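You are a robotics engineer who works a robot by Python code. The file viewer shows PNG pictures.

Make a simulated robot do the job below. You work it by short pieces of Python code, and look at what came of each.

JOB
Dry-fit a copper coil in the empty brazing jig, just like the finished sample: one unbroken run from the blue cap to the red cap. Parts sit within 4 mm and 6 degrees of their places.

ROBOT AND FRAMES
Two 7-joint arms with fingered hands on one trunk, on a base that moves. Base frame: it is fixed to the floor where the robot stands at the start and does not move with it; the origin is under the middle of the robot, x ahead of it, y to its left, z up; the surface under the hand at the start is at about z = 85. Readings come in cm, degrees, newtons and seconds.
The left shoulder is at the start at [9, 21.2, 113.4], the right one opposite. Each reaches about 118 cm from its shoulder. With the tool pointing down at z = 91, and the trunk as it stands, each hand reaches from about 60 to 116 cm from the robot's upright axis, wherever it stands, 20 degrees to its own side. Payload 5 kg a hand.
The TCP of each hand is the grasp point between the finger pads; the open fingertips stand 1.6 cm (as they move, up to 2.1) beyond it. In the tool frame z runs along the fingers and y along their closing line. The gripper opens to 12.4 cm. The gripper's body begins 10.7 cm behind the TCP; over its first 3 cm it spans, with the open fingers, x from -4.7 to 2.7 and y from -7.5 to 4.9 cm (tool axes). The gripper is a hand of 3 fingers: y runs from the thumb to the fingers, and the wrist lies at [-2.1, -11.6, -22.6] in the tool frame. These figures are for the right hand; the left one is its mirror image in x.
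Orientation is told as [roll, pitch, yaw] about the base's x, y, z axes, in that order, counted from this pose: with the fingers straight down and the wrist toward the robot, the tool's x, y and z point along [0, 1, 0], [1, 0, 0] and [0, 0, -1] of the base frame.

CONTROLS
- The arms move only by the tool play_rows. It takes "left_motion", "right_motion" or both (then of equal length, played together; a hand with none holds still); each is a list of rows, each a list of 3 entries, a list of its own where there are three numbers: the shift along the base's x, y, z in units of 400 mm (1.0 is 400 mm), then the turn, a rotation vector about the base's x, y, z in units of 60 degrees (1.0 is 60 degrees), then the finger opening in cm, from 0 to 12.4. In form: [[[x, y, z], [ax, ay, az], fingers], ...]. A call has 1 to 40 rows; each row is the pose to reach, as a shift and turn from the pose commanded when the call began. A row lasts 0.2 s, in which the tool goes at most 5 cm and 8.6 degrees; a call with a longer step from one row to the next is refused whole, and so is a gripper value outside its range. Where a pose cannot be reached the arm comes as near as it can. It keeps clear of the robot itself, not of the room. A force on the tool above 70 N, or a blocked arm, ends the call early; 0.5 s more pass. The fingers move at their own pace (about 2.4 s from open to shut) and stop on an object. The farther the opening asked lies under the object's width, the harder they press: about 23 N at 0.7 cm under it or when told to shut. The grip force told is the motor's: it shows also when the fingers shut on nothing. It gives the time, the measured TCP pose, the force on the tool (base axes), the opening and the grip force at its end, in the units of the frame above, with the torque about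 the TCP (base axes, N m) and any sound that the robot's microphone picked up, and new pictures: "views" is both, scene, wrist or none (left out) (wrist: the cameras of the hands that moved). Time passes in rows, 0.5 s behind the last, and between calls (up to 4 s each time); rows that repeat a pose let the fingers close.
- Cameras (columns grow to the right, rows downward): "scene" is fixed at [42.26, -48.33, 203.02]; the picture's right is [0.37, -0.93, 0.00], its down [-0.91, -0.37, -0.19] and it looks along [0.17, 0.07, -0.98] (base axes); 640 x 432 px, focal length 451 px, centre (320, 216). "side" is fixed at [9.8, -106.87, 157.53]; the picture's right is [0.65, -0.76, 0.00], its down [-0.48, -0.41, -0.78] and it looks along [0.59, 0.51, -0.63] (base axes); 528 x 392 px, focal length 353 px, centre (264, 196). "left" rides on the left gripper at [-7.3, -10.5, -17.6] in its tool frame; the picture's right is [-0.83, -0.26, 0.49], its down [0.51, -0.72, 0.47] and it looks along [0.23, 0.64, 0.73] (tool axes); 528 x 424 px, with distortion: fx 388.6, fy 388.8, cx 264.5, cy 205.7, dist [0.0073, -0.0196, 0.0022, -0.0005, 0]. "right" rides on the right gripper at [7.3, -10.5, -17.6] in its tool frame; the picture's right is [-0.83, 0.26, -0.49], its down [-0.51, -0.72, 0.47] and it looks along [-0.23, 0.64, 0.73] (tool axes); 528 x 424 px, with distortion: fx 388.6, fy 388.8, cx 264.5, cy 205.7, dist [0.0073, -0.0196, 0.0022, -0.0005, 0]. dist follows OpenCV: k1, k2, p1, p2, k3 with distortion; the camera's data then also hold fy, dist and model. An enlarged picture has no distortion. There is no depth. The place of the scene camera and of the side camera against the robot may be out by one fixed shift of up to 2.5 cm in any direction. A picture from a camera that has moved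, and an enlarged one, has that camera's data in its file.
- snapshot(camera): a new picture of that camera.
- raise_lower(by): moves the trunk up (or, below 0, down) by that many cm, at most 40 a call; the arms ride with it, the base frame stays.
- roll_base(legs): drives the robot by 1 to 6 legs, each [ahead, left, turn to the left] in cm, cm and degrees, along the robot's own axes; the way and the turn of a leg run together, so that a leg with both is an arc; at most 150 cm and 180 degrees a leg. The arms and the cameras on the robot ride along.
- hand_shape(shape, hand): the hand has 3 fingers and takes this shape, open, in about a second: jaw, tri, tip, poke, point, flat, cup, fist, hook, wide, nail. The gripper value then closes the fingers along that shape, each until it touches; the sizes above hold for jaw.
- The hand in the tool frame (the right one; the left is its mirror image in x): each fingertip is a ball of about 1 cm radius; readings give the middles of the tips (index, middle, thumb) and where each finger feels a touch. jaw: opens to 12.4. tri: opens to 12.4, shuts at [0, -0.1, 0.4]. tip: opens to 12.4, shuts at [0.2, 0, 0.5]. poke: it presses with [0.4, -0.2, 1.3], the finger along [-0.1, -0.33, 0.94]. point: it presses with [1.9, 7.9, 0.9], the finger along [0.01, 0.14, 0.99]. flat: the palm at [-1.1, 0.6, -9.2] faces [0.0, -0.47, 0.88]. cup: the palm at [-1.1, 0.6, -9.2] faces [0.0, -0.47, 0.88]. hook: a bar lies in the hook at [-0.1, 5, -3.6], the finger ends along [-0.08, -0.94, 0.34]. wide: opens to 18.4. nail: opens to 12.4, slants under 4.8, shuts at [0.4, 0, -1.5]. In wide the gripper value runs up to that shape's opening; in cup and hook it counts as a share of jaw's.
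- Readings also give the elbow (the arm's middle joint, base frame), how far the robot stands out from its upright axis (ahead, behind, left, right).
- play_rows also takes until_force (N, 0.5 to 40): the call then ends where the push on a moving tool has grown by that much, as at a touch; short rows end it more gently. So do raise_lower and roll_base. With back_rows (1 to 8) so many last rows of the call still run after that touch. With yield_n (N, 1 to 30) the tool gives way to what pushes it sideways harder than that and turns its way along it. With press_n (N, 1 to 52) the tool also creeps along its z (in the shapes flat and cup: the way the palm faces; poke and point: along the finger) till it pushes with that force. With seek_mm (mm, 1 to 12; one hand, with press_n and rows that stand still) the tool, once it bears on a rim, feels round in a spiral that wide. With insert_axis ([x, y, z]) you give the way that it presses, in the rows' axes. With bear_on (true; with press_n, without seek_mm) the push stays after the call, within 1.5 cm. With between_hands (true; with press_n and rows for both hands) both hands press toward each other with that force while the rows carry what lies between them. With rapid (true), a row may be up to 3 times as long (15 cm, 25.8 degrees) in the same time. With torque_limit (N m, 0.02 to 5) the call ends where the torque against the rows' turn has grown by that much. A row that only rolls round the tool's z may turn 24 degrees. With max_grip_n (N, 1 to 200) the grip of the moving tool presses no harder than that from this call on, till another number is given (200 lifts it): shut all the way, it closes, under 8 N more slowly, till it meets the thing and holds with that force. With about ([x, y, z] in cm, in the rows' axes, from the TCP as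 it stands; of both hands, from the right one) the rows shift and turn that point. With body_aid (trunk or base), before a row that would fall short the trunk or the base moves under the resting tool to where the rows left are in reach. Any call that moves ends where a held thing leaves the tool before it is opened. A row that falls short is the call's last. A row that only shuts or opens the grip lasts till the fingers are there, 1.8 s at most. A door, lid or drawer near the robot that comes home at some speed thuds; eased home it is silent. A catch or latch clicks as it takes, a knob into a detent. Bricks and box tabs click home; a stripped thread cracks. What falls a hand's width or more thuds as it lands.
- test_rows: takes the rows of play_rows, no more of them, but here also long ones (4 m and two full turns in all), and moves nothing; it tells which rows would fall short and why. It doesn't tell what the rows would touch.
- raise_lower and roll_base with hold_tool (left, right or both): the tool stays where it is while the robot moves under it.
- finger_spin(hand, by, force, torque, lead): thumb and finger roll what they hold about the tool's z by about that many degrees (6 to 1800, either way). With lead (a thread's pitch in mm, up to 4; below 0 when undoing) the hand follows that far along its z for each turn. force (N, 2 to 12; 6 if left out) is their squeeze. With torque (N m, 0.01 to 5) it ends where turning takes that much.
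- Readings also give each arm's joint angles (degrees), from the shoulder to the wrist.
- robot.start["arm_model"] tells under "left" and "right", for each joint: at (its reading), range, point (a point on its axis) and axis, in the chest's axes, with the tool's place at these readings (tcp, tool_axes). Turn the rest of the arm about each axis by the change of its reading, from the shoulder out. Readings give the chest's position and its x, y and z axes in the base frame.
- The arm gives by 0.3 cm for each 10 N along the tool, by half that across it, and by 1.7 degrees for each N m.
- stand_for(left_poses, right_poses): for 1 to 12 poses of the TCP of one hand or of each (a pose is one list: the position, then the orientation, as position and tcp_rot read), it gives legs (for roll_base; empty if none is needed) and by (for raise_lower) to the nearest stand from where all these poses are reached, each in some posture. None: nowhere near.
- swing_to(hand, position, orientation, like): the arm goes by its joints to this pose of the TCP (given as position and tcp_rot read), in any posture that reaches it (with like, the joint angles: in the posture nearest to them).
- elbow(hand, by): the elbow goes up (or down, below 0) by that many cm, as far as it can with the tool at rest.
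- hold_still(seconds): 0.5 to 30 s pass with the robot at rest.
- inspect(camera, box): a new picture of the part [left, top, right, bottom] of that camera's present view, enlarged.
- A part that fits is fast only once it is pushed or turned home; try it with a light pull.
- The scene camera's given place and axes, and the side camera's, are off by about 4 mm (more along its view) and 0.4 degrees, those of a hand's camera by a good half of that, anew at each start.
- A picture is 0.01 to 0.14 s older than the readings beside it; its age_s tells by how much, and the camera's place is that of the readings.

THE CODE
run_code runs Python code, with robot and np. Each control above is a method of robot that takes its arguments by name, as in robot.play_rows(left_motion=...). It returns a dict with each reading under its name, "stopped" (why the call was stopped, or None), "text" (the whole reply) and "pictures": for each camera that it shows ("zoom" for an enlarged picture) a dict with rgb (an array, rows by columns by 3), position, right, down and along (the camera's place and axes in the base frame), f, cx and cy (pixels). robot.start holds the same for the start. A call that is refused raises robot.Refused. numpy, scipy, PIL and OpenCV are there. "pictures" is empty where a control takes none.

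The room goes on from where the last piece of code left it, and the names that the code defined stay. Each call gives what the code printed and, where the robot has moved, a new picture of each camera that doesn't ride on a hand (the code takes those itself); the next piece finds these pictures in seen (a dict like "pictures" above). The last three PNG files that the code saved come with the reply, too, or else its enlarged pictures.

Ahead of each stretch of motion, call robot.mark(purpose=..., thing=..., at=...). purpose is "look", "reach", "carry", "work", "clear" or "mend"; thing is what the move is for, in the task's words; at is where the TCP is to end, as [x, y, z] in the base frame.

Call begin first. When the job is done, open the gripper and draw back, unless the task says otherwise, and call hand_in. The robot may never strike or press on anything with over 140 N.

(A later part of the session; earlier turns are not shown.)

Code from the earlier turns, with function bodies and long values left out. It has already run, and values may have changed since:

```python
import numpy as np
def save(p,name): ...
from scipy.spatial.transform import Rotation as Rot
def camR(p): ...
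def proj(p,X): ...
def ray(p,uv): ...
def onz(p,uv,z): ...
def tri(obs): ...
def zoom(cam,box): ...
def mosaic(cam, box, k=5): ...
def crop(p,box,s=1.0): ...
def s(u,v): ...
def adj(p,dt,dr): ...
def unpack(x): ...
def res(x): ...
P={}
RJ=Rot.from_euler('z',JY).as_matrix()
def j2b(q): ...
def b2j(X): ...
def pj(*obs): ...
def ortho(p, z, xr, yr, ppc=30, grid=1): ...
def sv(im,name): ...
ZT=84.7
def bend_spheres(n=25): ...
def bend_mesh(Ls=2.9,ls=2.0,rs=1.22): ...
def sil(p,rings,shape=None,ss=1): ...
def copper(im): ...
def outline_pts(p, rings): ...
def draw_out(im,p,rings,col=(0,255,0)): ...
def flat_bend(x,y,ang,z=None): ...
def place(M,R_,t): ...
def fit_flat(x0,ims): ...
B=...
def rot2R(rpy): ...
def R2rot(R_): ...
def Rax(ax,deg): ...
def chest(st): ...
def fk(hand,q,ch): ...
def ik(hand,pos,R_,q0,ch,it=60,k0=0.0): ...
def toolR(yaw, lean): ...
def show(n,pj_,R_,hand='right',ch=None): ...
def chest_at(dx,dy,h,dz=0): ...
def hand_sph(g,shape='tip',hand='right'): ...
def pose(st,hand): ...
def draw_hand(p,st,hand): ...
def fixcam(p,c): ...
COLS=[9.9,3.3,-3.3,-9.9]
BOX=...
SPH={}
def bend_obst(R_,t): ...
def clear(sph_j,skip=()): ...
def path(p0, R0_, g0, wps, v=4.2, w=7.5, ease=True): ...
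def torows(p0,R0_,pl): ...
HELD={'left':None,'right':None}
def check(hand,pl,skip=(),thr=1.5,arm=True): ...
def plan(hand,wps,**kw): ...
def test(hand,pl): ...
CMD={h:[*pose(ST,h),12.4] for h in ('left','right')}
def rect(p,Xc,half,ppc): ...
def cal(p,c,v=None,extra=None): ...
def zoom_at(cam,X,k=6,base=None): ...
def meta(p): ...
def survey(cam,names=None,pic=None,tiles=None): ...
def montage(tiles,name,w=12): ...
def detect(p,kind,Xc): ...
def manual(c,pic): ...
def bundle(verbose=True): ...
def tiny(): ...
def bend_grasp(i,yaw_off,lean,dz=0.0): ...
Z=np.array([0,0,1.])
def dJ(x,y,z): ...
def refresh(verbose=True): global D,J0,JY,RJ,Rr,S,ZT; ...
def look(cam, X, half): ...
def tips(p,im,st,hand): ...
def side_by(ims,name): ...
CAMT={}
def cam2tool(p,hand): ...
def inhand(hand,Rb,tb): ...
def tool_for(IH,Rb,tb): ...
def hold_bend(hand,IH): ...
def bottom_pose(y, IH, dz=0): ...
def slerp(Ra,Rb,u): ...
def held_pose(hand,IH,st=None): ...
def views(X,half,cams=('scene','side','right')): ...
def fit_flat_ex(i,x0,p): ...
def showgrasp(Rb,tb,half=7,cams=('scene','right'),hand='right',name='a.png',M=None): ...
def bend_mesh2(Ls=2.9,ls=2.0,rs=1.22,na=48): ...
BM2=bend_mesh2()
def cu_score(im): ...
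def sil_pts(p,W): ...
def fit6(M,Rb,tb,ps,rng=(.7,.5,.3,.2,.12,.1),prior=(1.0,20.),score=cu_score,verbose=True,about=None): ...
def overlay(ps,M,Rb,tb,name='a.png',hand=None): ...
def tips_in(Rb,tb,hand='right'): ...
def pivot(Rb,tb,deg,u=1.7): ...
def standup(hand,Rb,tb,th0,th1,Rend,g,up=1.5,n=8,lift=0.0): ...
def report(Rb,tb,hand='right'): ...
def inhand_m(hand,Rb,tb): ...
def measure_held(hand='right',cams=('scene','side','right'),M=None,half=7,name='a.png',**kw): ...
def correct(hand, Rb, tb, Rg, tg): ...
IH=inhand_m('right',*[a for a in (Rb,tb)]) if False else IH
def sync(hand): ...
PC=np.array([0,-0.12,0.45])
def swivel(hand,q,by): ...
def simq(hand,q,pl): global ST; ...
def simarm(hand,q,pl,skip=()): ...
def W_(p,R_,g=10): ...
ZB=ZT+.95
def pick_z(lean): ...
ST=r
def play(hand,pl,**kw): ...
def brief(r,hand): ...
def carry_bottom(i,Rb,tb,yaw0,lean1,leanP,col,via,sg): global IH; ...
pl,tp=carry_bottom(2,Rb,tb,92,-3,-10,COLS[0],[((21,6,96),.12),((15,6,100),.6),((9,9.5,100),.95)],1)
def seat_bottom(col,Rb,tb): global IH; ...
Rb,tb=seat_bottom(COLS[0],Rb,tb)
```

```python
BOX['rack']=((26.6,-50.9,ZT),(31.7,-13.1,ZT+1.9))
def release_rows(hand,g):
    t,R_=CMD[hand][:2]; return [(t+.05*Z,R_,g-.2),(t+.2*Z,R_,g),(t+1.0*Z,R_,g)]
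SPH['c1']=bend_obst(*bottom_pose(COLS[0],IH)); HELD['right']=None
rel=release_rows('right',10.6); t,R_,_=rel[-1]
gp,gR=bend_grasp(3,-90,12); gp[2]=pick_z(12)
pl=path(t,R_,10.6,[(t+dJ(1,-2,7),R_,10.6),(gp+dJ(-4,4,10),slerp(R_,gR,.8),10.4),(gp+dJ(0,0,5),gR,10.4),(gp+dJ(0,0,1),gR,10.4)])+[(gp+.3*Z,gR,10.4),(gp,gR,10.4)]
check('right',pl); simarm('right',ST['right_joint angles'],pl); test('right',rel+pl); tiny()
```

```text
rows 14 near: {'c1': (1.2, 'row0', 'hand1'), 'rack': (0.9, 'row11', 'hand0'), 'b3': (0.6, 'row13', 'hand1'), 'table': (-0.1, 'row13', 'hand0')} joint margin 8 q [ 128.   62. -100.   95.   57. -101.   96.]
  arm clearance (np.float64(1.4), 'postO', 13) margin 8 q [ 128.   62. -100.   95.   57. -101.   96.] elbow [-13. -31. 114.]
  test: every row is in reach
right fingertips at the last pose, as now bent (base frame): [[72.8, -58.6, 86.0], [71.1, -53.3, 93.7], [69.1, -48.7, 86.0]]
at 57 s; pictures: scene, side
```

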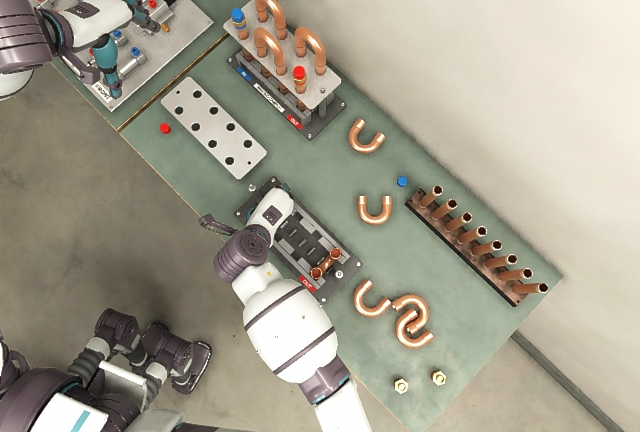

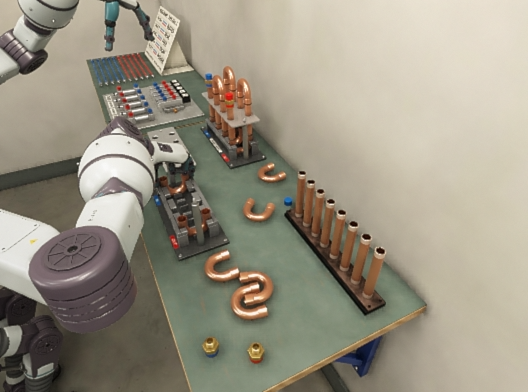

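```python
robot.mark(purpose='clear',thing='second copper return bend',at=t.tolist())
r=play('right',rel)
robot.mark(purpose='reach',thing='third copper return bend',at=gp.tolist())
r=play('right',pl)
r=play('right',[(gp,gR,9.7),(gp,gR,8.2),(gp,gR,8.2),(gp,gR,8.2)],max_grip_n=6)
ps=[p for c,p in views(flat_bend(*B[3])[1],7)]
Rb,tb=fit6(BM2,*flat_bend(*B[3]),ps); overlay(ps,BM2,Rb,tb); report(Rb,tb)
pl,tp=carry_bottom(3,Rb,tb,-46,-3,-15,COLS[1],[((15.5,-10,96),.2),((13,-1,100),.7),((8,3,100),.95)],1)
```

```text
t=58.9 posJ=[ 0.09  9.83 93.8 ] F=[ 0.38 -0.38  0.2 ] T=[0.03 0.02 0.03] gap=10.78 grip=0.0 q=[142, 78, -107, 137, 55, -70, 94] elbow=[-23. -41. 116.] back=29.1
   errJ [-0.08  0.09  0.14] rot [-0.1 -0.3  0.1]
 t=62.0 posJ=[20.68 -7.26 86.62] F=[-0.35  0.07  0.  ] T=[-0.01  0.02 -0.02] gap=10.63 grip=0.1 q=[137, 61, -113, 95, 61, -97, 99] elbow=[-13. -31. 118.] back=29.0
   errJ [-0.23  0.06  0.18] rot [-0.57 -0.13  0.19]
 t=64.5 posJ=[20.8  -7.49 86.58] F=[-0.77  0.54  0.2 ] T=[ 0.06  0.02 -0.04] gap=8.45 grip=5.7 q=[137, 61, -113, 95, 61, -97, 99] elbow=[-13. -31. 118.] back=29.0
   ['right_touch: [[0.01, 4.47, 0.4], -, [0.02, -4.69, 0.41]]']
   errJ [-0.11 -0.18  0.14] rot [-0.5  -0.2   0.19]
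  fit: pts [87, 343, 103] med 0.028 cm shiftJ [ 0.07  0.06 -0.18] rotJ [ 0.28 -0.16  0.19]
tips in bend frame [array([ 1.35, -5.48,  0.12]), array([1.48, 5.28, 0.22])] uJ [0.72 0.7  0.03] vJ [-0.7   0.72  0.  ] cJ [19.6  -8.41 86.  ] lowest 84.79
 rows 11 near: {'table': (0.4, 'row0', 'hand0')} joint margin 18 q [131.  77. -97. 110.  55. -94. 102.]
 rows 13 near: {'table': (0.5, 'row0', 'held')} joint margin 99 q [ 137.   61. -113.   95.   61.  -97.   99.]
  arm clearance (np.float64(3.0), 'postO', 0) margin 9 q [126.  86. -80. 135.  66. -75.  79.] elbow [-28. -45. 114.]
  test: every row is in reach
right fingertips at the last pose, as now bent (base frame): [[60.8, -37.8, 99.0], [54.3, -38.5, 105.6], [50.9, -33.7, 99.1]]
at 64 s; pictures: scene, side, a.png
```

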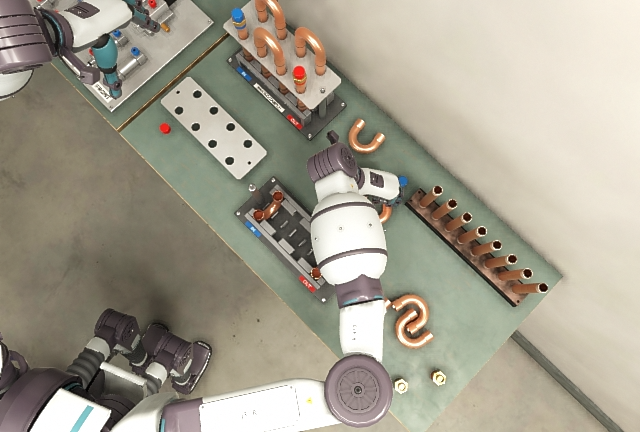

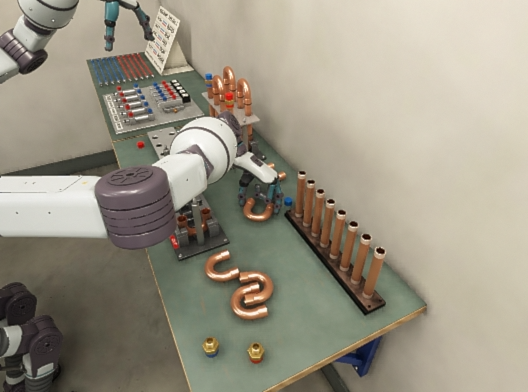

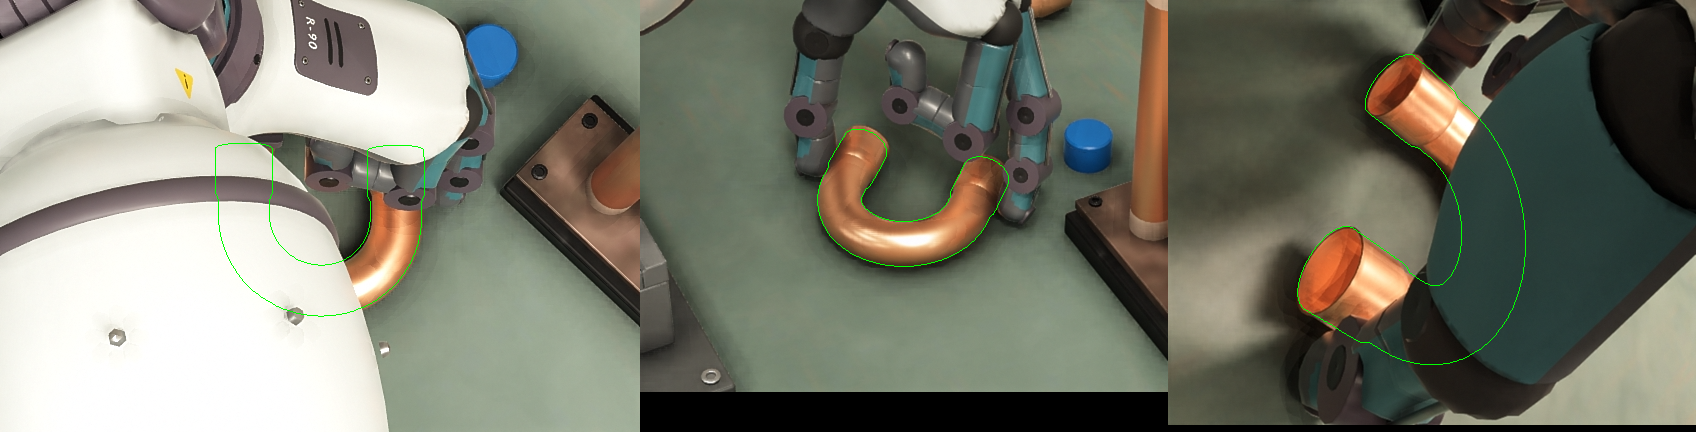

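```python
robot.mark(purpose='carry',thing='third copper return bend into the jig',at=tp.tolist())
r=play('right',pl)
Rb,tb=measure_held(rng=(1.0,.7,.5,.3,.2,.12,.1)); report(Rb,tb)
```

```text
t=69.8 posJ=[-0.23  3.15 99.5 ] F=[ 0.66  0.5  -0.8 ] T=[0.   0.02 0.02] gap=8.81 grip=5.3 q=[143, 87, -97, 136, 66, -74, 81] elbow=[-28. -45. 115.] back=29.0
   ['right_touch: [[0.09, 4.47, 0.5], -, [0.01, -4.58, 0.44]]']
   errJ [-0.35 -0.04  0.14] rot [-0.   -0.3  -0.31]
  fit: pts [0, 213, 188] med 0.019 cm shiftJ [ 0.17 -0.29 -0.02] rotJ [-16.58   1.18  -0.76]
tips in bend frame [array([ 1.65, -5.21,  0.16]), array([1.54, 5.51, 0.29])] uJ [0.02 0.18 0.98] vJ [-1.    0.02  0.01] cJ [-0.16  3.14 97.46] lowest 93.11
at 70 s; pictures: scene, side, a.png
```

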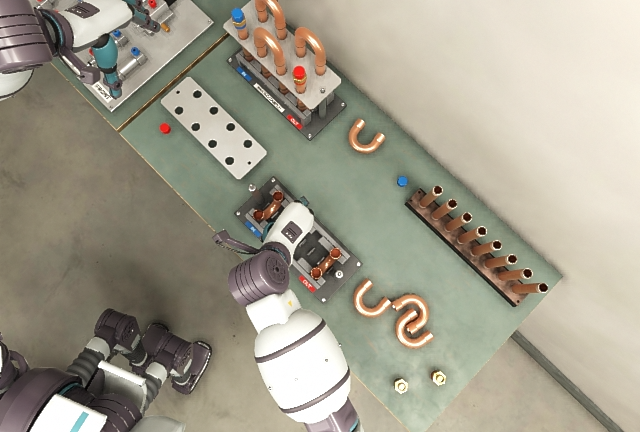

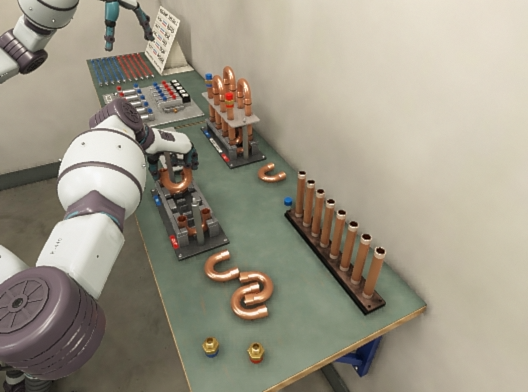

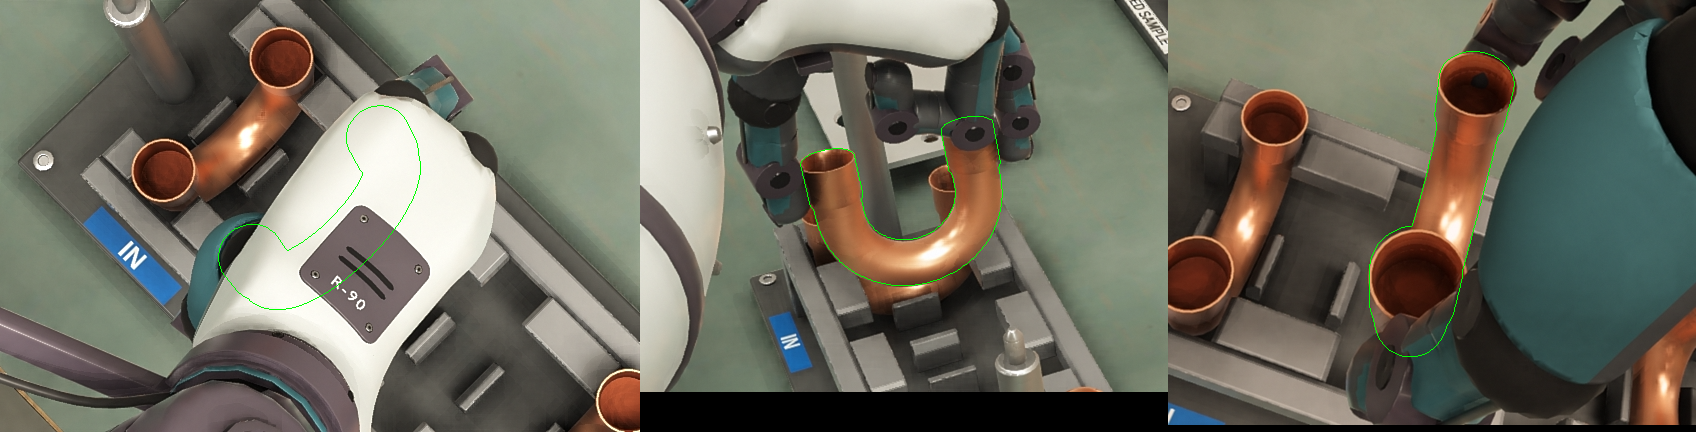

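```python
CT={'right':np.array([7.3,-10.5,-17.6]),'left':np.array([-7.3,-10.5,-17.6])}
def now(hand):
    # settled pose from the hand camera's place (no motion)
    global ST
    p=robot.snapshot(camera=hand)['pictures'][hand]; R_=camR(p).T@CAMT[hand][0].T; t=np.array(p['position'])-R_@CAMT[hand][1]
    ST=dict(ST); ST[hand+'_position']=t; ST[hand+'_tcp_rot']=R2rot(R_); print('  settled errJ',(t-CMD[hand][0])@RJ); return t,R_
IH=inhand_m('right',Rb,tb); now('right')
Rb,tb=measure_held(); report(Rb,tb)
Rb,tb=seat_bottom(COLS[1],Rb,tb)
```

```text
settled errJ [-0.38  0.14  0.13]
  fit: pts [0, 207, 192] med 0.019 cm shiftJ [ 0.03 -0.18  0.01] rotJ [-0.2   0.22  0.05]
tips in bend frame [array([ 1.69, -5.18, -0.01]), array([1.55, 5.54, 0.12])] uJ [0.02 0.19 0.98] vJ [-1.    0.02  0.01] cJ [-0.16  3.15 97.45] lowest 93.11
 rows 12 near: {'table': (0.8, 'row11', 'held')} joint margin 99 q [143.  87. -97. 136.  66. -74.  81.]
 t=73.6 posJ=[-0.09  3.04 92.55] F=[-0.64 -0.27  0.9 ] T=[0.01 0.07 0.  ] gap=8.74 grip=6.0 q=[136, 93, -103, 136, 58, -55, 84] elbow=[-33. -48. 112.] back=29.1
   ['right_touch: [[0.07, 4.5, 0.52], -, [-0.08, -4.78, 0.63]]', "stopped in row 12 (right hand): the force on the tool changed by as much as was asked; the commanded pose now lies on the row's line, as far along as the tool got"]
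   errJ [-0.34  0.06  0.33] rot [ 0.09 -0.14 -0.36]
  fit: pts [111, 204, 159] med 0.039 cm shiftJ [0.04 0.1  0.06] rotJ [0.57 0.86 0.62]
tips in bend frame [array([ 1.71, -5.11,  0.13]), array([1.41, 5.6 , 0.14])] uJ [ 0.02 -0.01  1.  ] vJ [-1.   -0.01  0.02] cJ [ 0.06  3.34 90.58] lowest 86.18
seat z 90.32928722205564
at 74 s; pictures: scene, side, a.png
```

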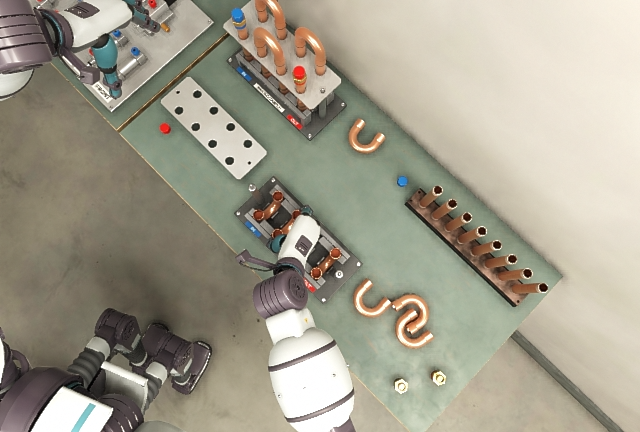

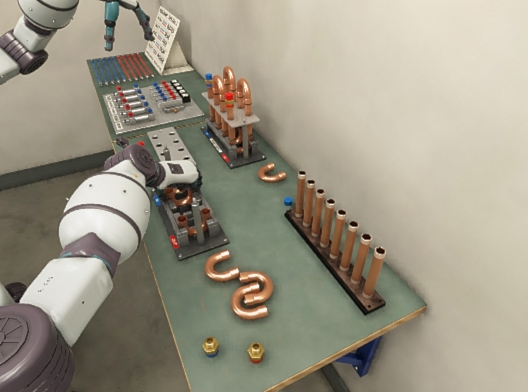

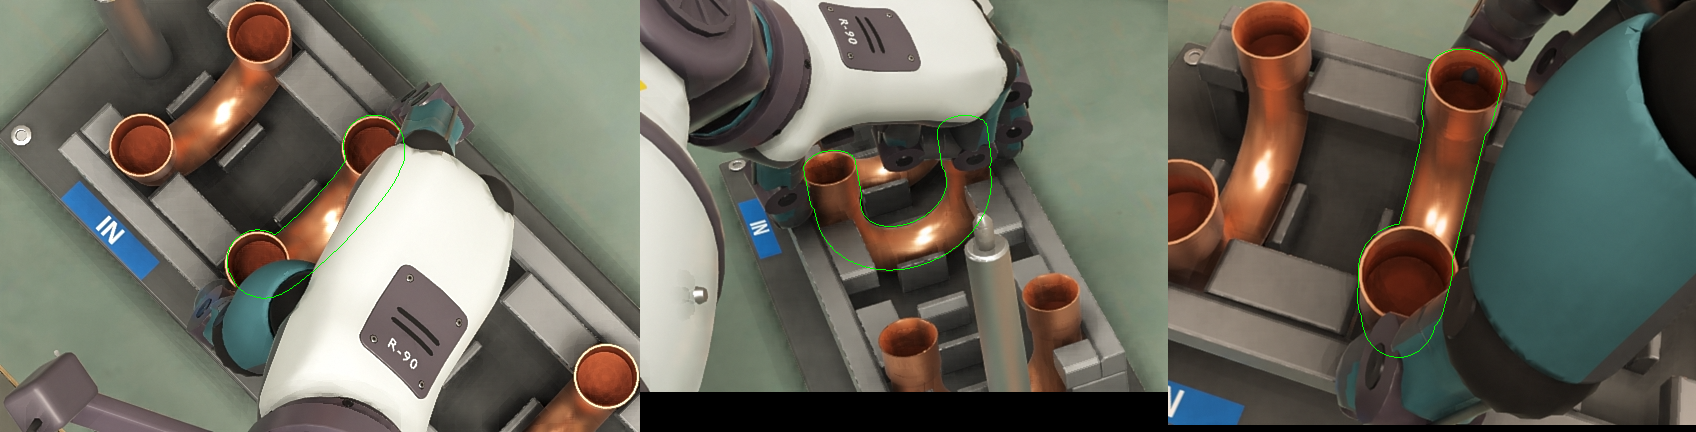

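```python
def _play(hand,pl,**kw):
    global ST
    p0,R0_,_=CMD[hand]
    r=robot.play_rows(**{hand+'_motion':torows(p0,R0_,pl)},**kw); ST=r
    t,R_=pose(r,hand); p,Rl,g=pl[-1]
    e=t-p; er=np.degrees(Rot.from_matrix(R_@Rl.T).as_rotvec())
    if r['stopped'] and "row's line" in r['stopped']:
        pts=[(p0,R0_)]+[(a,b) for a,b,_ in pl]; best=None; tt=t-OFF[hand]
        for (a,Ra),(b,Rb_) in zip(pts[:-1],pts[1:]):
            u=np.clip((tt-a)@(b-a)/max((b-a)@(b-a),1e-9),0,1); d=np.linalg.norm(a+u*(b-a)-tt)
            if best is None or d<best[0]: best=(d,a+u*(b-a),slerp(Ra,Rb_,u))
        CMD[hand]=[best[1],best[2],g]
    elif r['stopped'] or any(k in kw for k in ('press_n','yield_n')) or np.linalg.norm(e)>1.0: CMD[hand]=[t,R_,g]
    else: CMD[hand]=[p,Rl,g]
    brief(r,hand); print('   errJ',e@RJ,'rot',er@RJ); return r
OFF={'left':np.zeros(3),'right':np.zeros(3)}
S1=cal(mosaic('scene',[330,250,460,380],5),'S')
for i in (5,6,7):
    Rb_,tb_=fit6(BM2,*flat_bend(*B[i]),[S1],prior=(.3,2.),rng=(.3,.2,.1),verbose=False); 
    B[i]=fit_flat(B[i],[S1])[0]; SPH['b%d'%i]=bend_obst(*flat_bend(*B[i])); print(i,B[i],b2j(tb_),np.degrees(np.arctan2(*(Rb_[:,0]@RJ)[1::-1])))
SPH['c2']=bend_obst(*bottom_pose(COLS[1],IH)); HELD['right']=None
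rel=release_rows('right',10.6); t,R_,_=rel[-1]
UP=1.4; gp,gR=bend_grasp(6,90,-3); gp[2]=pick_z(3)+.03; gp=gp+dJ(0,-.1,0)
pl=path(t,R_,10.6,[(t+dJ(0,-1,8),R_,10.6),(j2b([4,-8,107]),slerp(R_,gR,.35),10.4),(gp+dJ(1,0,19),slerp(R_,gR,.85),10.2),(gp+dJ(0,-1,11),gR,10.1),(gp+dJ(0,0,4),gR,10.1),(gp+dJ(0,0,1),gR,10.1)])+[(gp+.3*Z,gR,10.1),(gp,gR,10.1)]
check('right',pl); simarm('right',ST['right_joint angles'],pl); test('right',rel+pl); tiny()
```

```text
5 [  6.87 -33.15 166.46] [  6.52 -32.79  88.46] 167.31600012751088
6 [  2.05 -23.86  -1.57] [  1.93 -23.69  88.54] -0.5818189679066813
7 [  4.09 -36.38 -10.22] [  3.89 -35.89  88.93] -10.26554051656359
 rows 20 near: {'b5': (0.3, 'row18', 'hand1'), 'b6': (0.5, 'row18', 'hand1'), 'table': (-0.1, 'row19', 'hand0'), 'jigbase': (0.3, 'row19', 'hand0'), 'b7': (1.1, 'row18', 'hand1')} joint margin 8 q [118.  97. -89.  96. 126. -74. -72.]
  arm clearance (np.float64(12.9), 'postO', 0) margin 8 q [118.  97. -89.  96. 126. -74. -72.] elbow [-36. -49. 113.]
  test: every row is in reach
right fingertips at the last pose, as now bent (base frame): [[50.9, -57.6, 85.9], [50.2, -63.3, 93.4], [46.5, -67.2, 85.9]]
at 74 s; pictures: scene, side
```

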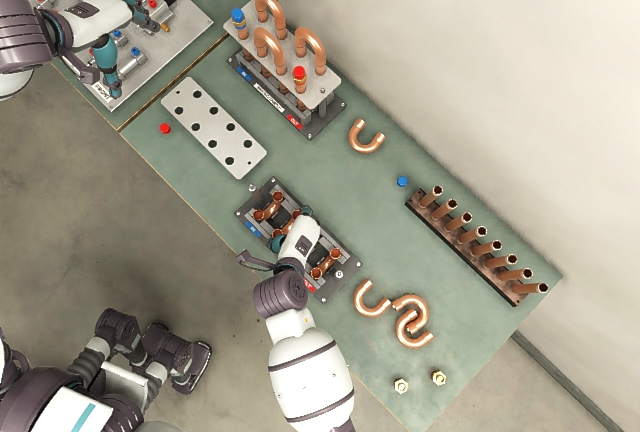

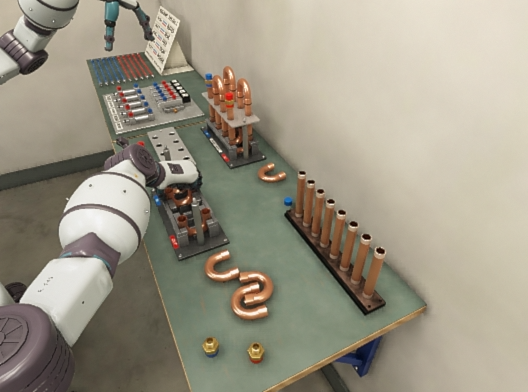

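```python
robot.mark(purpose='clear',thing='third copper return bend',at=t.tolist())
r=play('right',rel)
pl=path(t,R_,10.6,[(t+dJ(0,-1,8),R_,10.6),(j2b([4,-8,107]),slerp(R_,gR,.35),10.4),(gp+dJ(1,0,19),slerp(R_,gR,.85),10.2),(gp+dJ(0,-1,11),gR,10.1),(gp+dJ(0,0,5),gR,10.1),(gp+dJ(0,0,2.5),gR,10.1)])
robot.mark(purpose='reach',thing='fourth copper return bend',at=gp.tolist())
r=play('right',pl); print(r['right_fingertips']); tiny()
```

```text
t=75.5 posJ=[ 0.04  3.   93.4 ] F=[ 0.39 -0.16 -0.7 ] T=[ 0.01 -0.02  0.01] gap=10.57 grip=0.1 q=[137, 93, -102, 136, 60, -56, 83] elbow=[-33. -48. 112.] back=29.1
   errJ [ 0.14 -0.04 -0.15] rot [-0.2 -0.2 -0. ]
 t=79.7 posJ=[  3.71 -24.15  88.82] F=[-0.22  0.78  0.2 ] T=[ 0.01  0.02 -0.01] gap=10.2 grip=0.1 q=[129, 97, -96, 95, 125, -78, -70] elbow=[-36. -49. 111.] back=29.2
   errJ [ 0.23 -0.27 -0.04] rot [ 0.1  -0.    0.16]
[[-0.03, 6.16, 0.53], [-1.31, -0.47, -5.69], [0.01, -6.25, 0.29]]
at 80 s; pictures: scene, side
```

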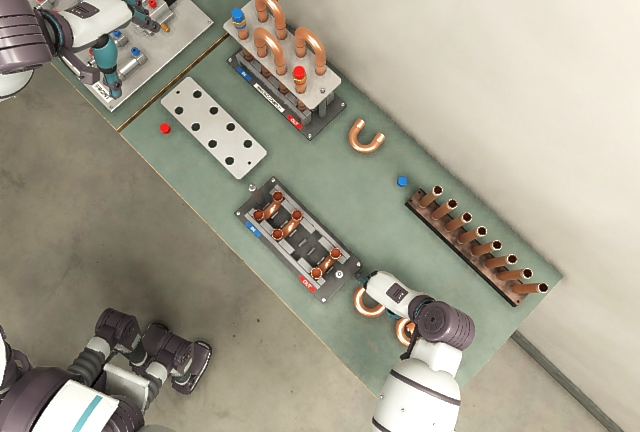

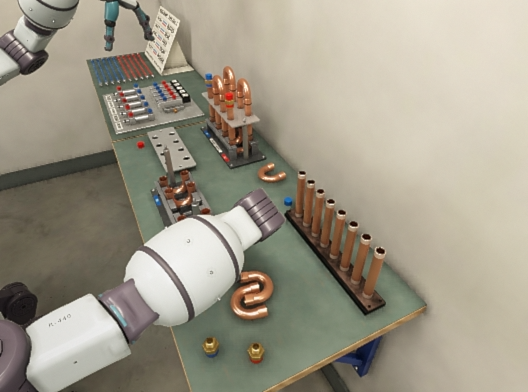

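```python
now('right'); Rb,tb=flat_bend(*B[6]); print(tips_in(Rb,tb))
showgrasp(Rb,tb,half=8,cams=('scene','side','right'))
```

```text
settled errJ [ 0.21 -0.26 -0.01]
[array([1.68, 5.93, 2.1 ]), array([ 1.71, -6.49,  2.32])]
at 80 s; pictures: a.png
```

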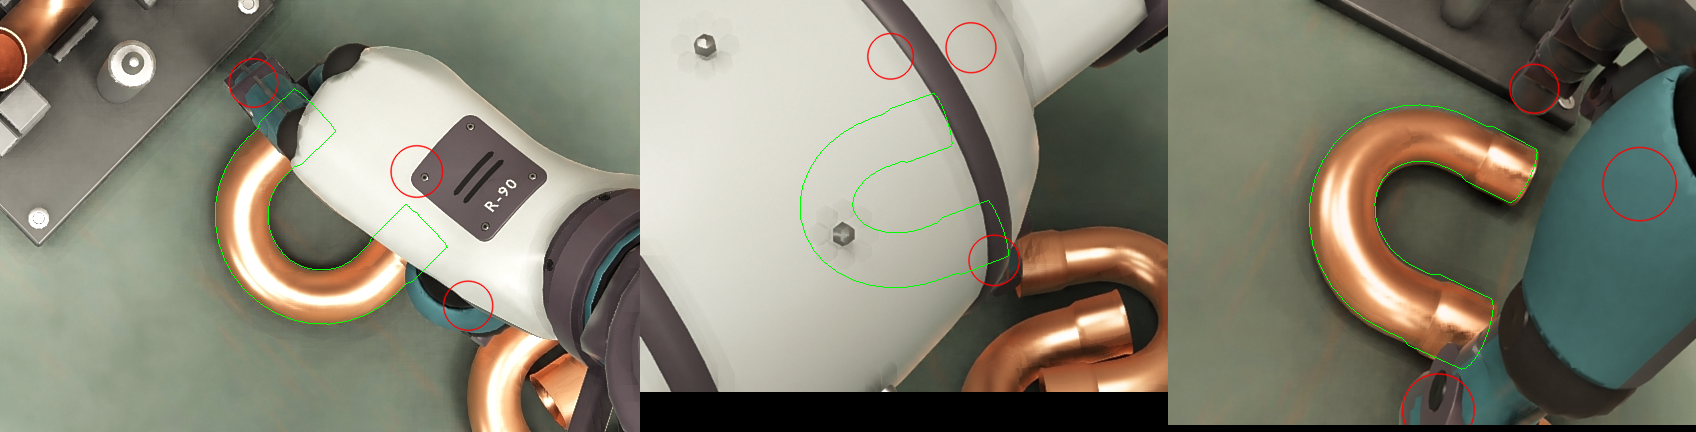

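```python
CMD['right'][0]=CMD['right'][0]+dJ(.2,-.2,-.05)
r=play('right',[(gp+1.7*Z,gR,10.1),(gp+.8*Z,gR,10.1),(gp+.2*Z,gR,10.1),(gp,gR,10.1)])
r=play('right',[(gp,gR,9.5),(gp,gR,8.2),(gp,gR,8.2),(gp,gR,8.2)],max_grip_n=6)
ps=[p for c,p in views(flat_bend(*B[6])[1],7,('scene','right'))]
Rb,tb=fit6(BM2,*flat_bend(*B[6]),ps); overlay(ps,BM2,Rb,tb); report(Rb,tb)
pl,tp=carry_bottom(6,Rb,tb,88.5,7,17,COLS[2],[((-3,-25,99),.1),((-1,-23,110),.45),((0,-12,111),.85),((0,-4,106),1)],1)
```

```text
t=80.8 posJ=[  3.49 -23.65  86.51] F=[-0.51  0.44  0.9 ] T=[ 0.03  0.02 -0.03] gap=10.2 grip=0.1 q=[128, 97, -97, 96, 125, -75, -71] elbow=[-36. -49. 111.] back=29.2
   errJ [0.01 0.23 0.15] rot [ 0.2  -0.01  0.16]
 t=82.9 posJ=[  3.49 -23.66  86.55] F=[-0.59  0.62 -1.1 ] T=[-0.01 -0.04  0.  ] gap=8.69 grip=5.8 q=[128, 97, -97, 96, 125, -75, -71] elbow=[-36. -49. 111.] back=29.2
   ['right_touch: [[-0.07, 4.61, 0.49], -, [-0.12, -4.84, 0.5]]']
   errJ [0.01 0.22 0.19] rot [ 0.1  -0.1   0.16]
  fit: pts [204, 244] med 0.022 cm shiftJ [-0.03  0.09  0.05] rotJ [-0.64 -2.2   0.44]
tips in bend frame [array([ 1.42,  5.42, -0.2 ]), array([ 1.36, -5.26, -0.3 ])] uJ [ 1.   -0.02  0.07] vJ [ 0.02  1.   -0.01] cJ [  2.02 -23.77  86.23] lowest 84.91
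 rows 11 near: {'table': (0.3, 'row0', 'hand0'), 'jigbase': (1.3, 'row0', 'hand0'), 'b5': (0.4, 'row0', 'hand1')} joint margin 33 q [123. 108. -87. 111. 122. -70. -70.]
 rows 21 near: {'table': (0.5, 'row0', 'held')} joint margin 99 q [128.  97. -97.  96. 125. -75. -71.]
  arm clearance (np.float64(13.1), 'postO', 31) margin 2 q [ 110.   76.  -60.  134.   57. -109.   64.] elbow [-21. -40. 110.]
  test: every row is in reach
right fingertips at the last pose, as now bent (base frame): [[58.5, -43.9, 99.0], [53.5, -40.8, 106.2], [48.6, -39.7, 99.0]]
at 83 s; pictures: scene, side, a.png
```

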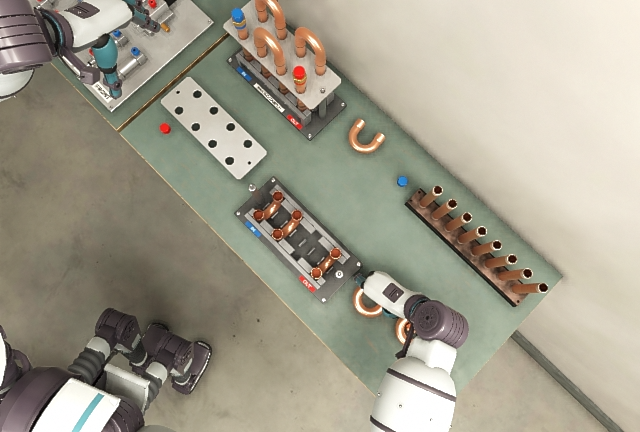

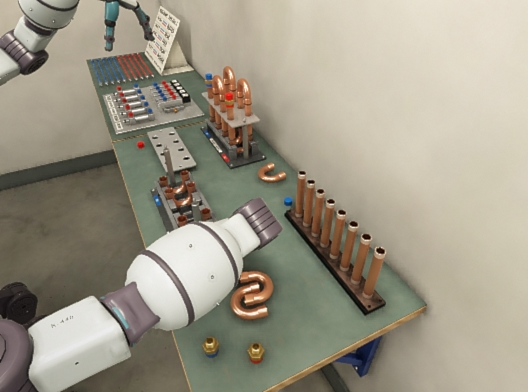

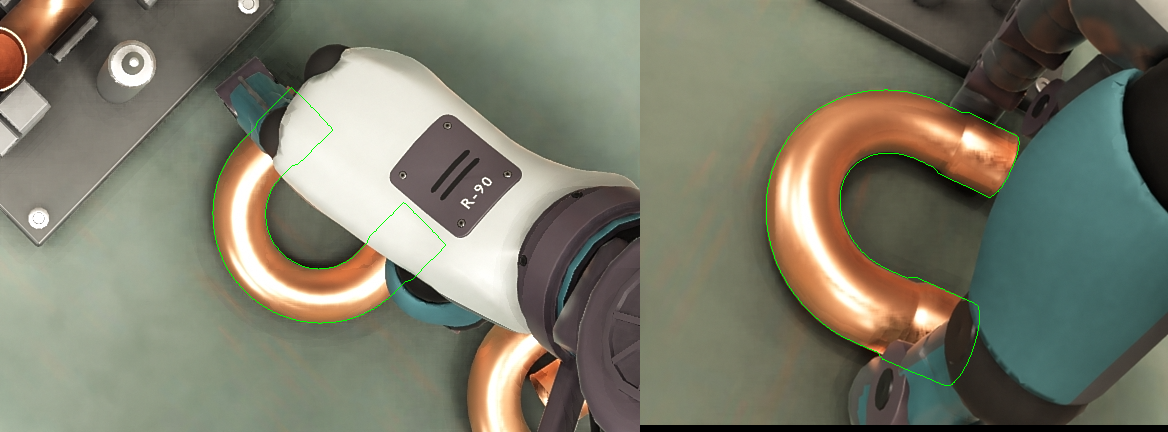

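```python
robot.mark(purpose='carry',thing='fourth copper return bend into the jig',at=tp.tolist())
r=play('right',pl)
Rb,tb=measure_held(rng=(1.0,.7,.5,.3,.2,.12,.1)); report(Rb,tb)
```

```text
t=89.8 posJ=[-0.17 -3.03 99.43] F=[ 0.23  0.75 -0.5 ] T=[0.01 0.04 0.02] gap=8.45 grip=6.1 q=[120, 77, -71, 135, 58, -106, 65] elbow=[-22. -41. 113.] back=29.1
   ['right_touch: [[-0.03, 4.45, 0.37], -, [0.01, -4.49, 0.05]]']
   errJ [-0.29  0.14  0.07] rot [-0.2  -0.2   0.39]
  fit: pts [129, 167, 184] med 0.030 cm shiftJ [0.01 0.36 0.48] rotJ [15.22  5.34  0.62]
tips in bend frame [array([ 1.58,  5.13, -0.13]), array([ 0.63, -5.26,  0.16])] uJ [ 0.09 -0.19  0.98] vJ [ 0.99  0.04 -0.09] cJ [-0.27 -2.92 97.88] lowest 93.54
at 90 s; pictures: scene, side, a.png
```

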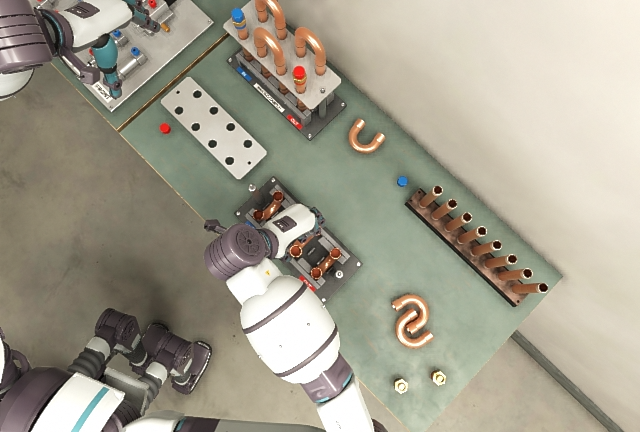

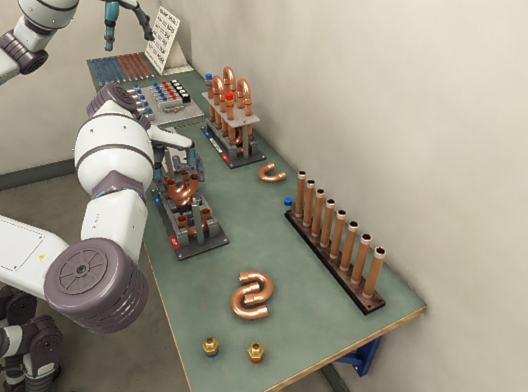

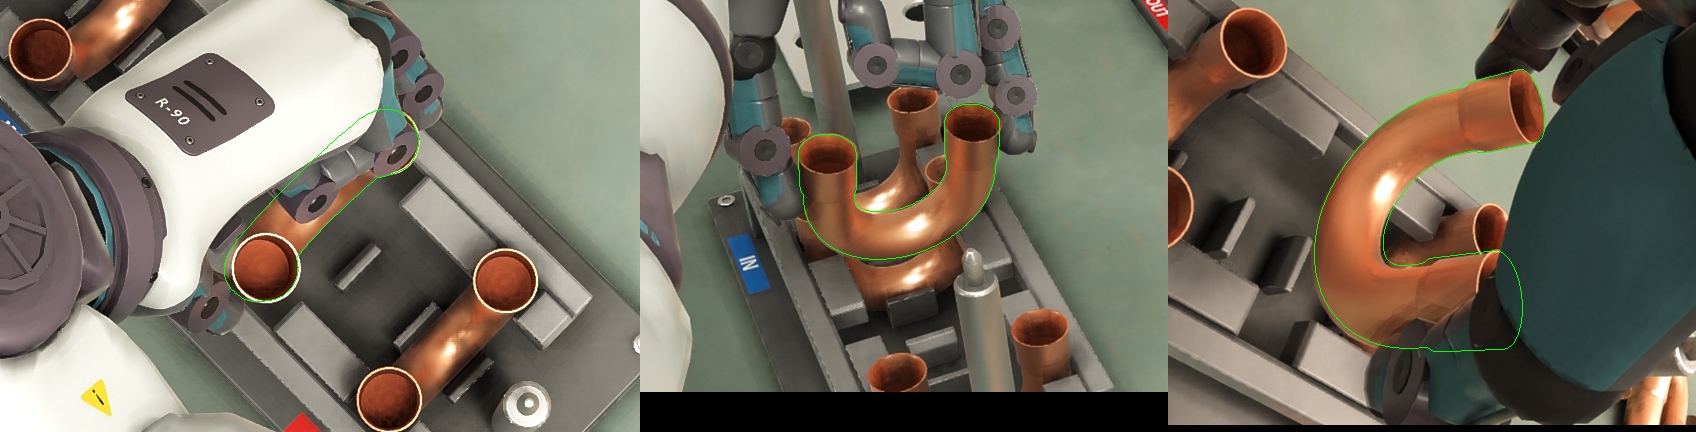

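```python
IH=inhand_m('right',Rb,tb); now('right'); Rb,tb=measure_held(); report(Rb,tb)
IH=inhand_m('right',Rb,tb); Rg,tg=bottom_pose(COLS[2],IH); tp,tR=correct('right',Rb,tb,Rg,tg)
pl=plan('right',[(tp+5*Z,tR,8.2),(tp+0*Z,tR,8.2)],v=1.0,w=2.5,ease=False); tr=test('right',pl); simarm('right',ST['right_joint angles'],pl)
if 'every row is in reach' in tr['text']: Rb,tb=seat_bottom(COLS[2],Rb,tb)
```

```text
settled errJ [-0.29  0.39  0.14]
  fit: pts [129, 159, 182] med 0.034 cm shiftJ [ 0.01 -0.25 -0.06] rotJ [ 0.07  0.08 -0.11]
tips in bend frame [array([1.6 , 5.12, 0.14]), array([ 0.64, -5.26,  0.41])] uJ [ 0.09 -0.19  0.98] vJ [ 0.99  0.04 -0.1 ] cJ [-0.27 -2.92 97.89] lowest 93.55
  test: every row is in reach
right fingertips at the last pose, as now bent (base frame): [[58.4, -44.1, 92.0], [53.7, -39.4, 98.7], [48.9, -39.8, 91.0]]
  arm clearance (np.float64(9.5), 'postO', 9) margin 1 q [ 117.   73.  -83.  137.   41. -111.   70.] elbow [-19. -38. 111.]
 rows 13 near: {'table': (0.9, 'row12', 'held')} joint margin 99 q [ 120.   77.  -71.  135.   58. -106.   65.]
 t=93.1 posJ=[ 0.21 -2.97 93.37] F=[1.25 0.64 0.4 ] T=[ 0.01  0.01 -0.02] gap=8.78 grip=5.6 q=[116, 73, -80, 137, 43, -113, 68] elbow=[-19. -38. 110.] back=29.2
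   ['right_touch: [[0.07, 4.48, 0.43], -, [0.0, -4.83, 0.26]]', "stopped in row 11 (right hand): the force on the tool changed by as much as was asked; the commanded pose now lies on the row's line, as far along as the tool got"]
   errJ [-0.02  0.3   1.52] rot [0.04 0.08 0.5 ]
  fit: pts [212, 191, 156] med 0.051 cm shiftJ [-0.09  0.09 -0.  ] rotJ [ 1.42  0.31 -0.52]
tips in bend frame [array([1.63, 5.2 , 0.14]), array([ 0.67, -5.26,  0.15])] uJ [ 0.   -0.03  1.  ] vJ [ 1.   -0.01 -0.01] cJ [ 0.16 -3.31 91.81] lowest 87.41
seat z 90.32928722205564
at 93 s; pictures: scene, side, a.png
```

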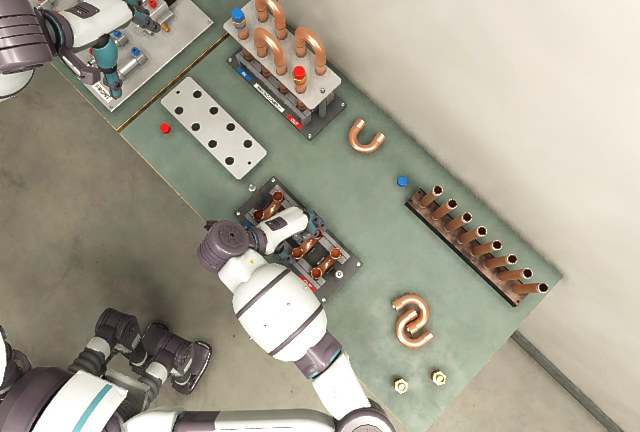

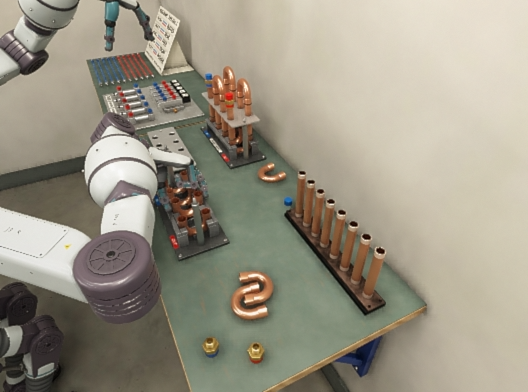

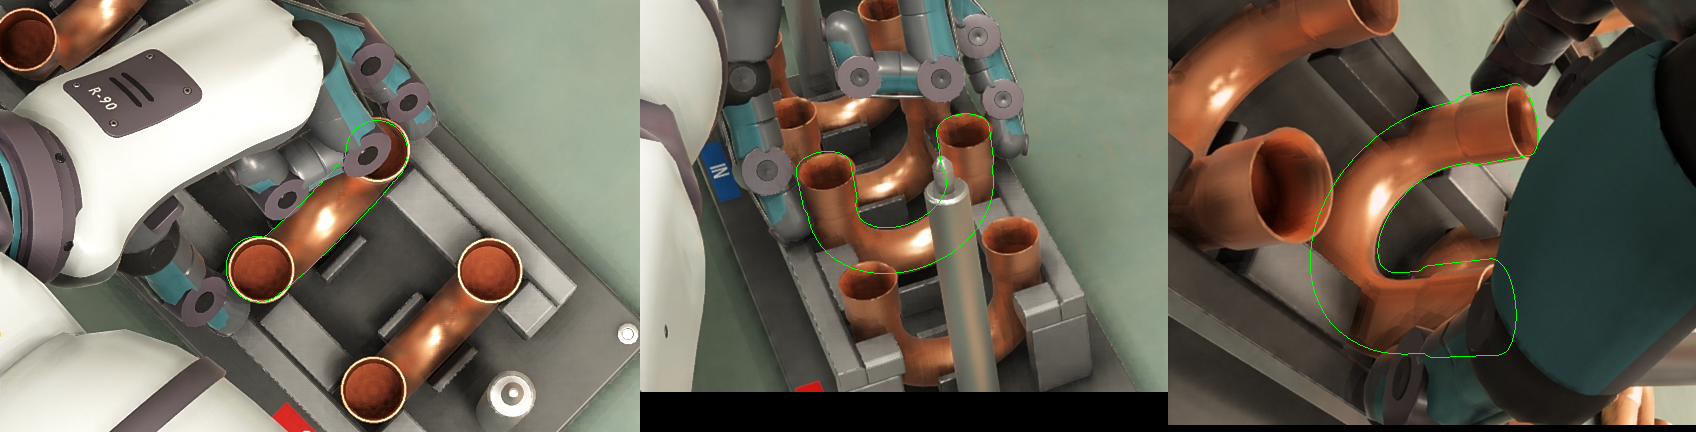

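```python
for h in CAMT: CAMT[h]=(CAMT[h][0],CT[h].copy())
LOG=[]
def campose(hand):
    p=robot.snapshot(camera=hand)['pictures'][hand]; R_=camR(p).T@CAMT[hand][0].T; return np.array(p['position'])-R_@CAMT[hand][1],R_
SPH['c3']=bend_obst(*bottom_pose(COLS[2],IH)); HELD['right']=None
rel=release_rows('right',10.6)
robot.mark(purpose='clear',thing='fourth copper return bend',at=rel[-1][0].tolist())
r=play('right',rel)
for h in ('left','right'):
    t,R_=campose(h); t2,R2=pose(ST,h); print(h,'cam-derived minus reading (tool axes)',R_.T@(t-t2),np.degrees(Rot.from_matrix(R_@R2.T).as_rotvec()))
ps=[p for c,p in views(j2b([0,COLS[2],90.3]),7)]
Rb,tb=fit6(BM2,*bottom_pose(COLS[2],IH),ps); report(Rb,tb); overlay(ps,BM2,Rb,tb)
for n in ['phI','phO','pB1','pB4','pF1','pinI','pinO']: print(n,b2j(P[n]))
side_by([look('side',j2b([5,26,86]),9)['rgb'],look('left',j2b([3,40,86]),12)['rgb']],'b.png')
```

```text
t=95.0 posJ=[-0.01 -3.08 94.48] F=[-0.03 -0.45 -0.9 ] T=[ 0.02 -0.    0.01] gap=10.64 grip=0.1 q=[117, 73, -79, 137, 44, -113, 67] elbow=[-19. -38. 111.] back=29.2
   errJ [-0.24  0.19  0.11] rot [ 0.04 -0.02  0.6 ]
left cam-derived minus reading (tool axes) [ 0.02 -0.05  0.06] [ 0.02 -0.05 -0.09]
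right cam-derived minus reading (tool axes) [0.13 0.22 0.06] [-0.03  0.05  0.03]
  fit: pts [185, 169, 174] med 0.035 cm shiftJ [-0.07  0.02  0.1 ] rotJ [-1.85  5.16 -0.48]
tips in bend frame [array([ 4.74,  5.83, -0.2 ]), array([ 2.53, -6.51, -0.06])] uJ [0.09 0.03 1.  ] vJ [ 1.   -0.01 -0.09] cJ [-0.07 -3.28 90.43] lowest 86.03
phI [ 4.94 51.05 87.36]
phO [ 4.94 23.06 87.35]
pB1 [ 8.25 46.95 87.36]
pB4 [ 8.23 27.16 87.36]
pF1 [ 1.69 46.93 87.37]
pinI [  0.02  14.06 101.87]
pinO [  0.1  -14.02 101.8 ]
at 95 s; pictures: scene, side, a.png, b.png
```

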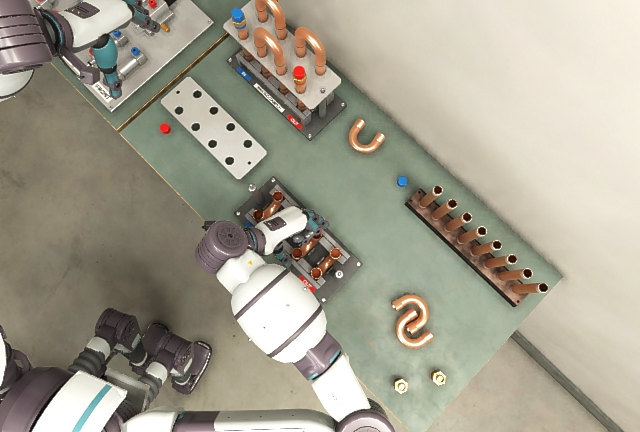

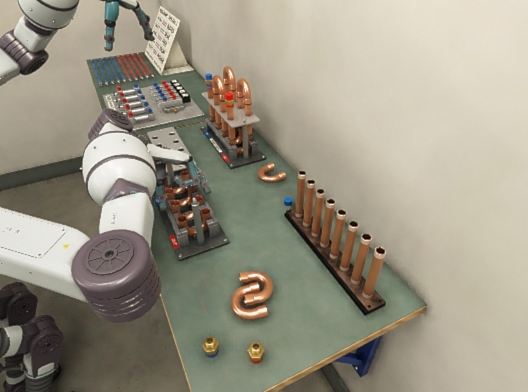

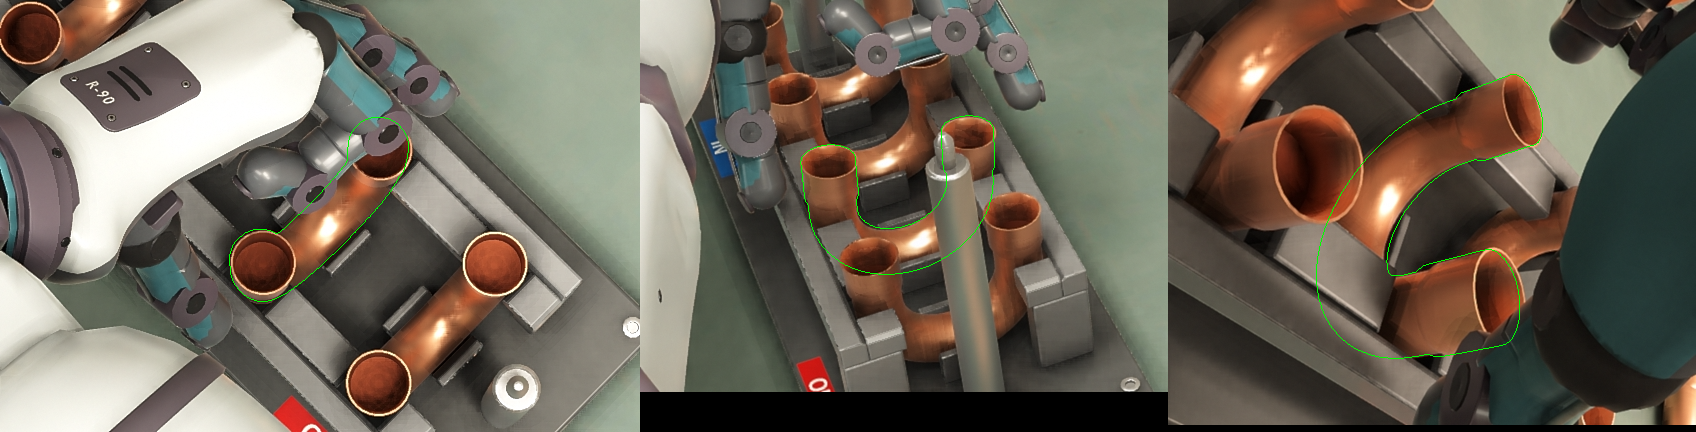

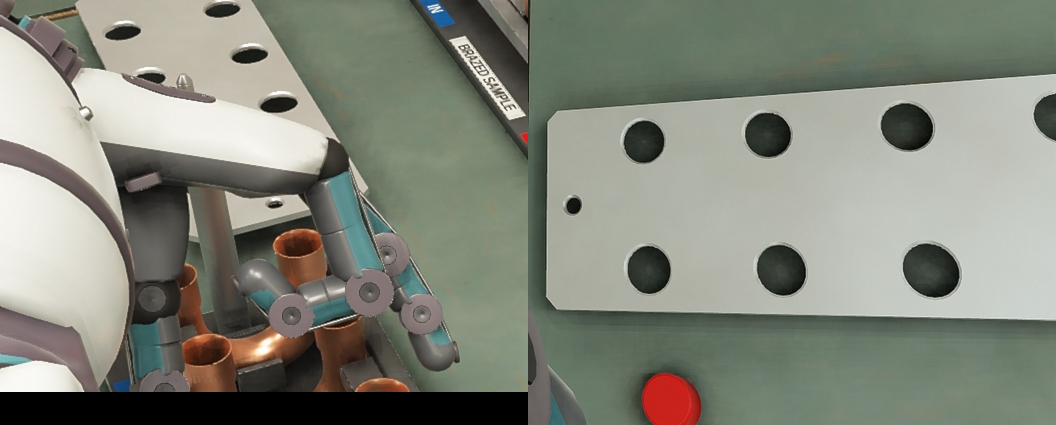

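```python
BOT={}
def measure_bottoms(cams=('scene','side','right'),which=range(4)):
    for k in which:
        R0_=np.c_[Z,RJ[:,0],np.cross(Z,RJ[:,0])]; t0=j2b([0,COLS[k],90.35])
        ps=[p for c,p in views(t0,7,cams)]
        Rb,tb=fit6(BM2,*BOT.get(k,(R0_,t0)),ps,rng=(.4,.3,.2,.12,.1),prior=(.3,8.),verbose=False); BOT[k]=(Rb,tb)
        print(k,'uJ',Rb[:,0]@RJ,'c',b2j(tb),'mouths',b2j(tb+Rb@[2.9,-3.3,0]),b2j(tb+Rb@[2.9,3.3,0]))
measure_bottoms(which=(2,3)); tiny()
for h in ('left','right'):
    t,R_=campose(h); print(h,(t-CMD[h][0])@RJ)
```

```text
2 uJ [0.09 0.03 1.  ] c [-0.07 -3.28 90.43] mouths [-3.09 -3.15 93.61] [ 3.48 -3.21 93.02]
3 uJ [0. 0. 1.] c [ 0.11 -9.8  90.25] mouths [-3.18 -9.77 93.17] [ 3.42 -9.83 93.14]
left [ 0.05  0.06 -0.23]
right [-0.01  0.27  0.02]
at 95 s; pictures: none, as the robot has not moved
```

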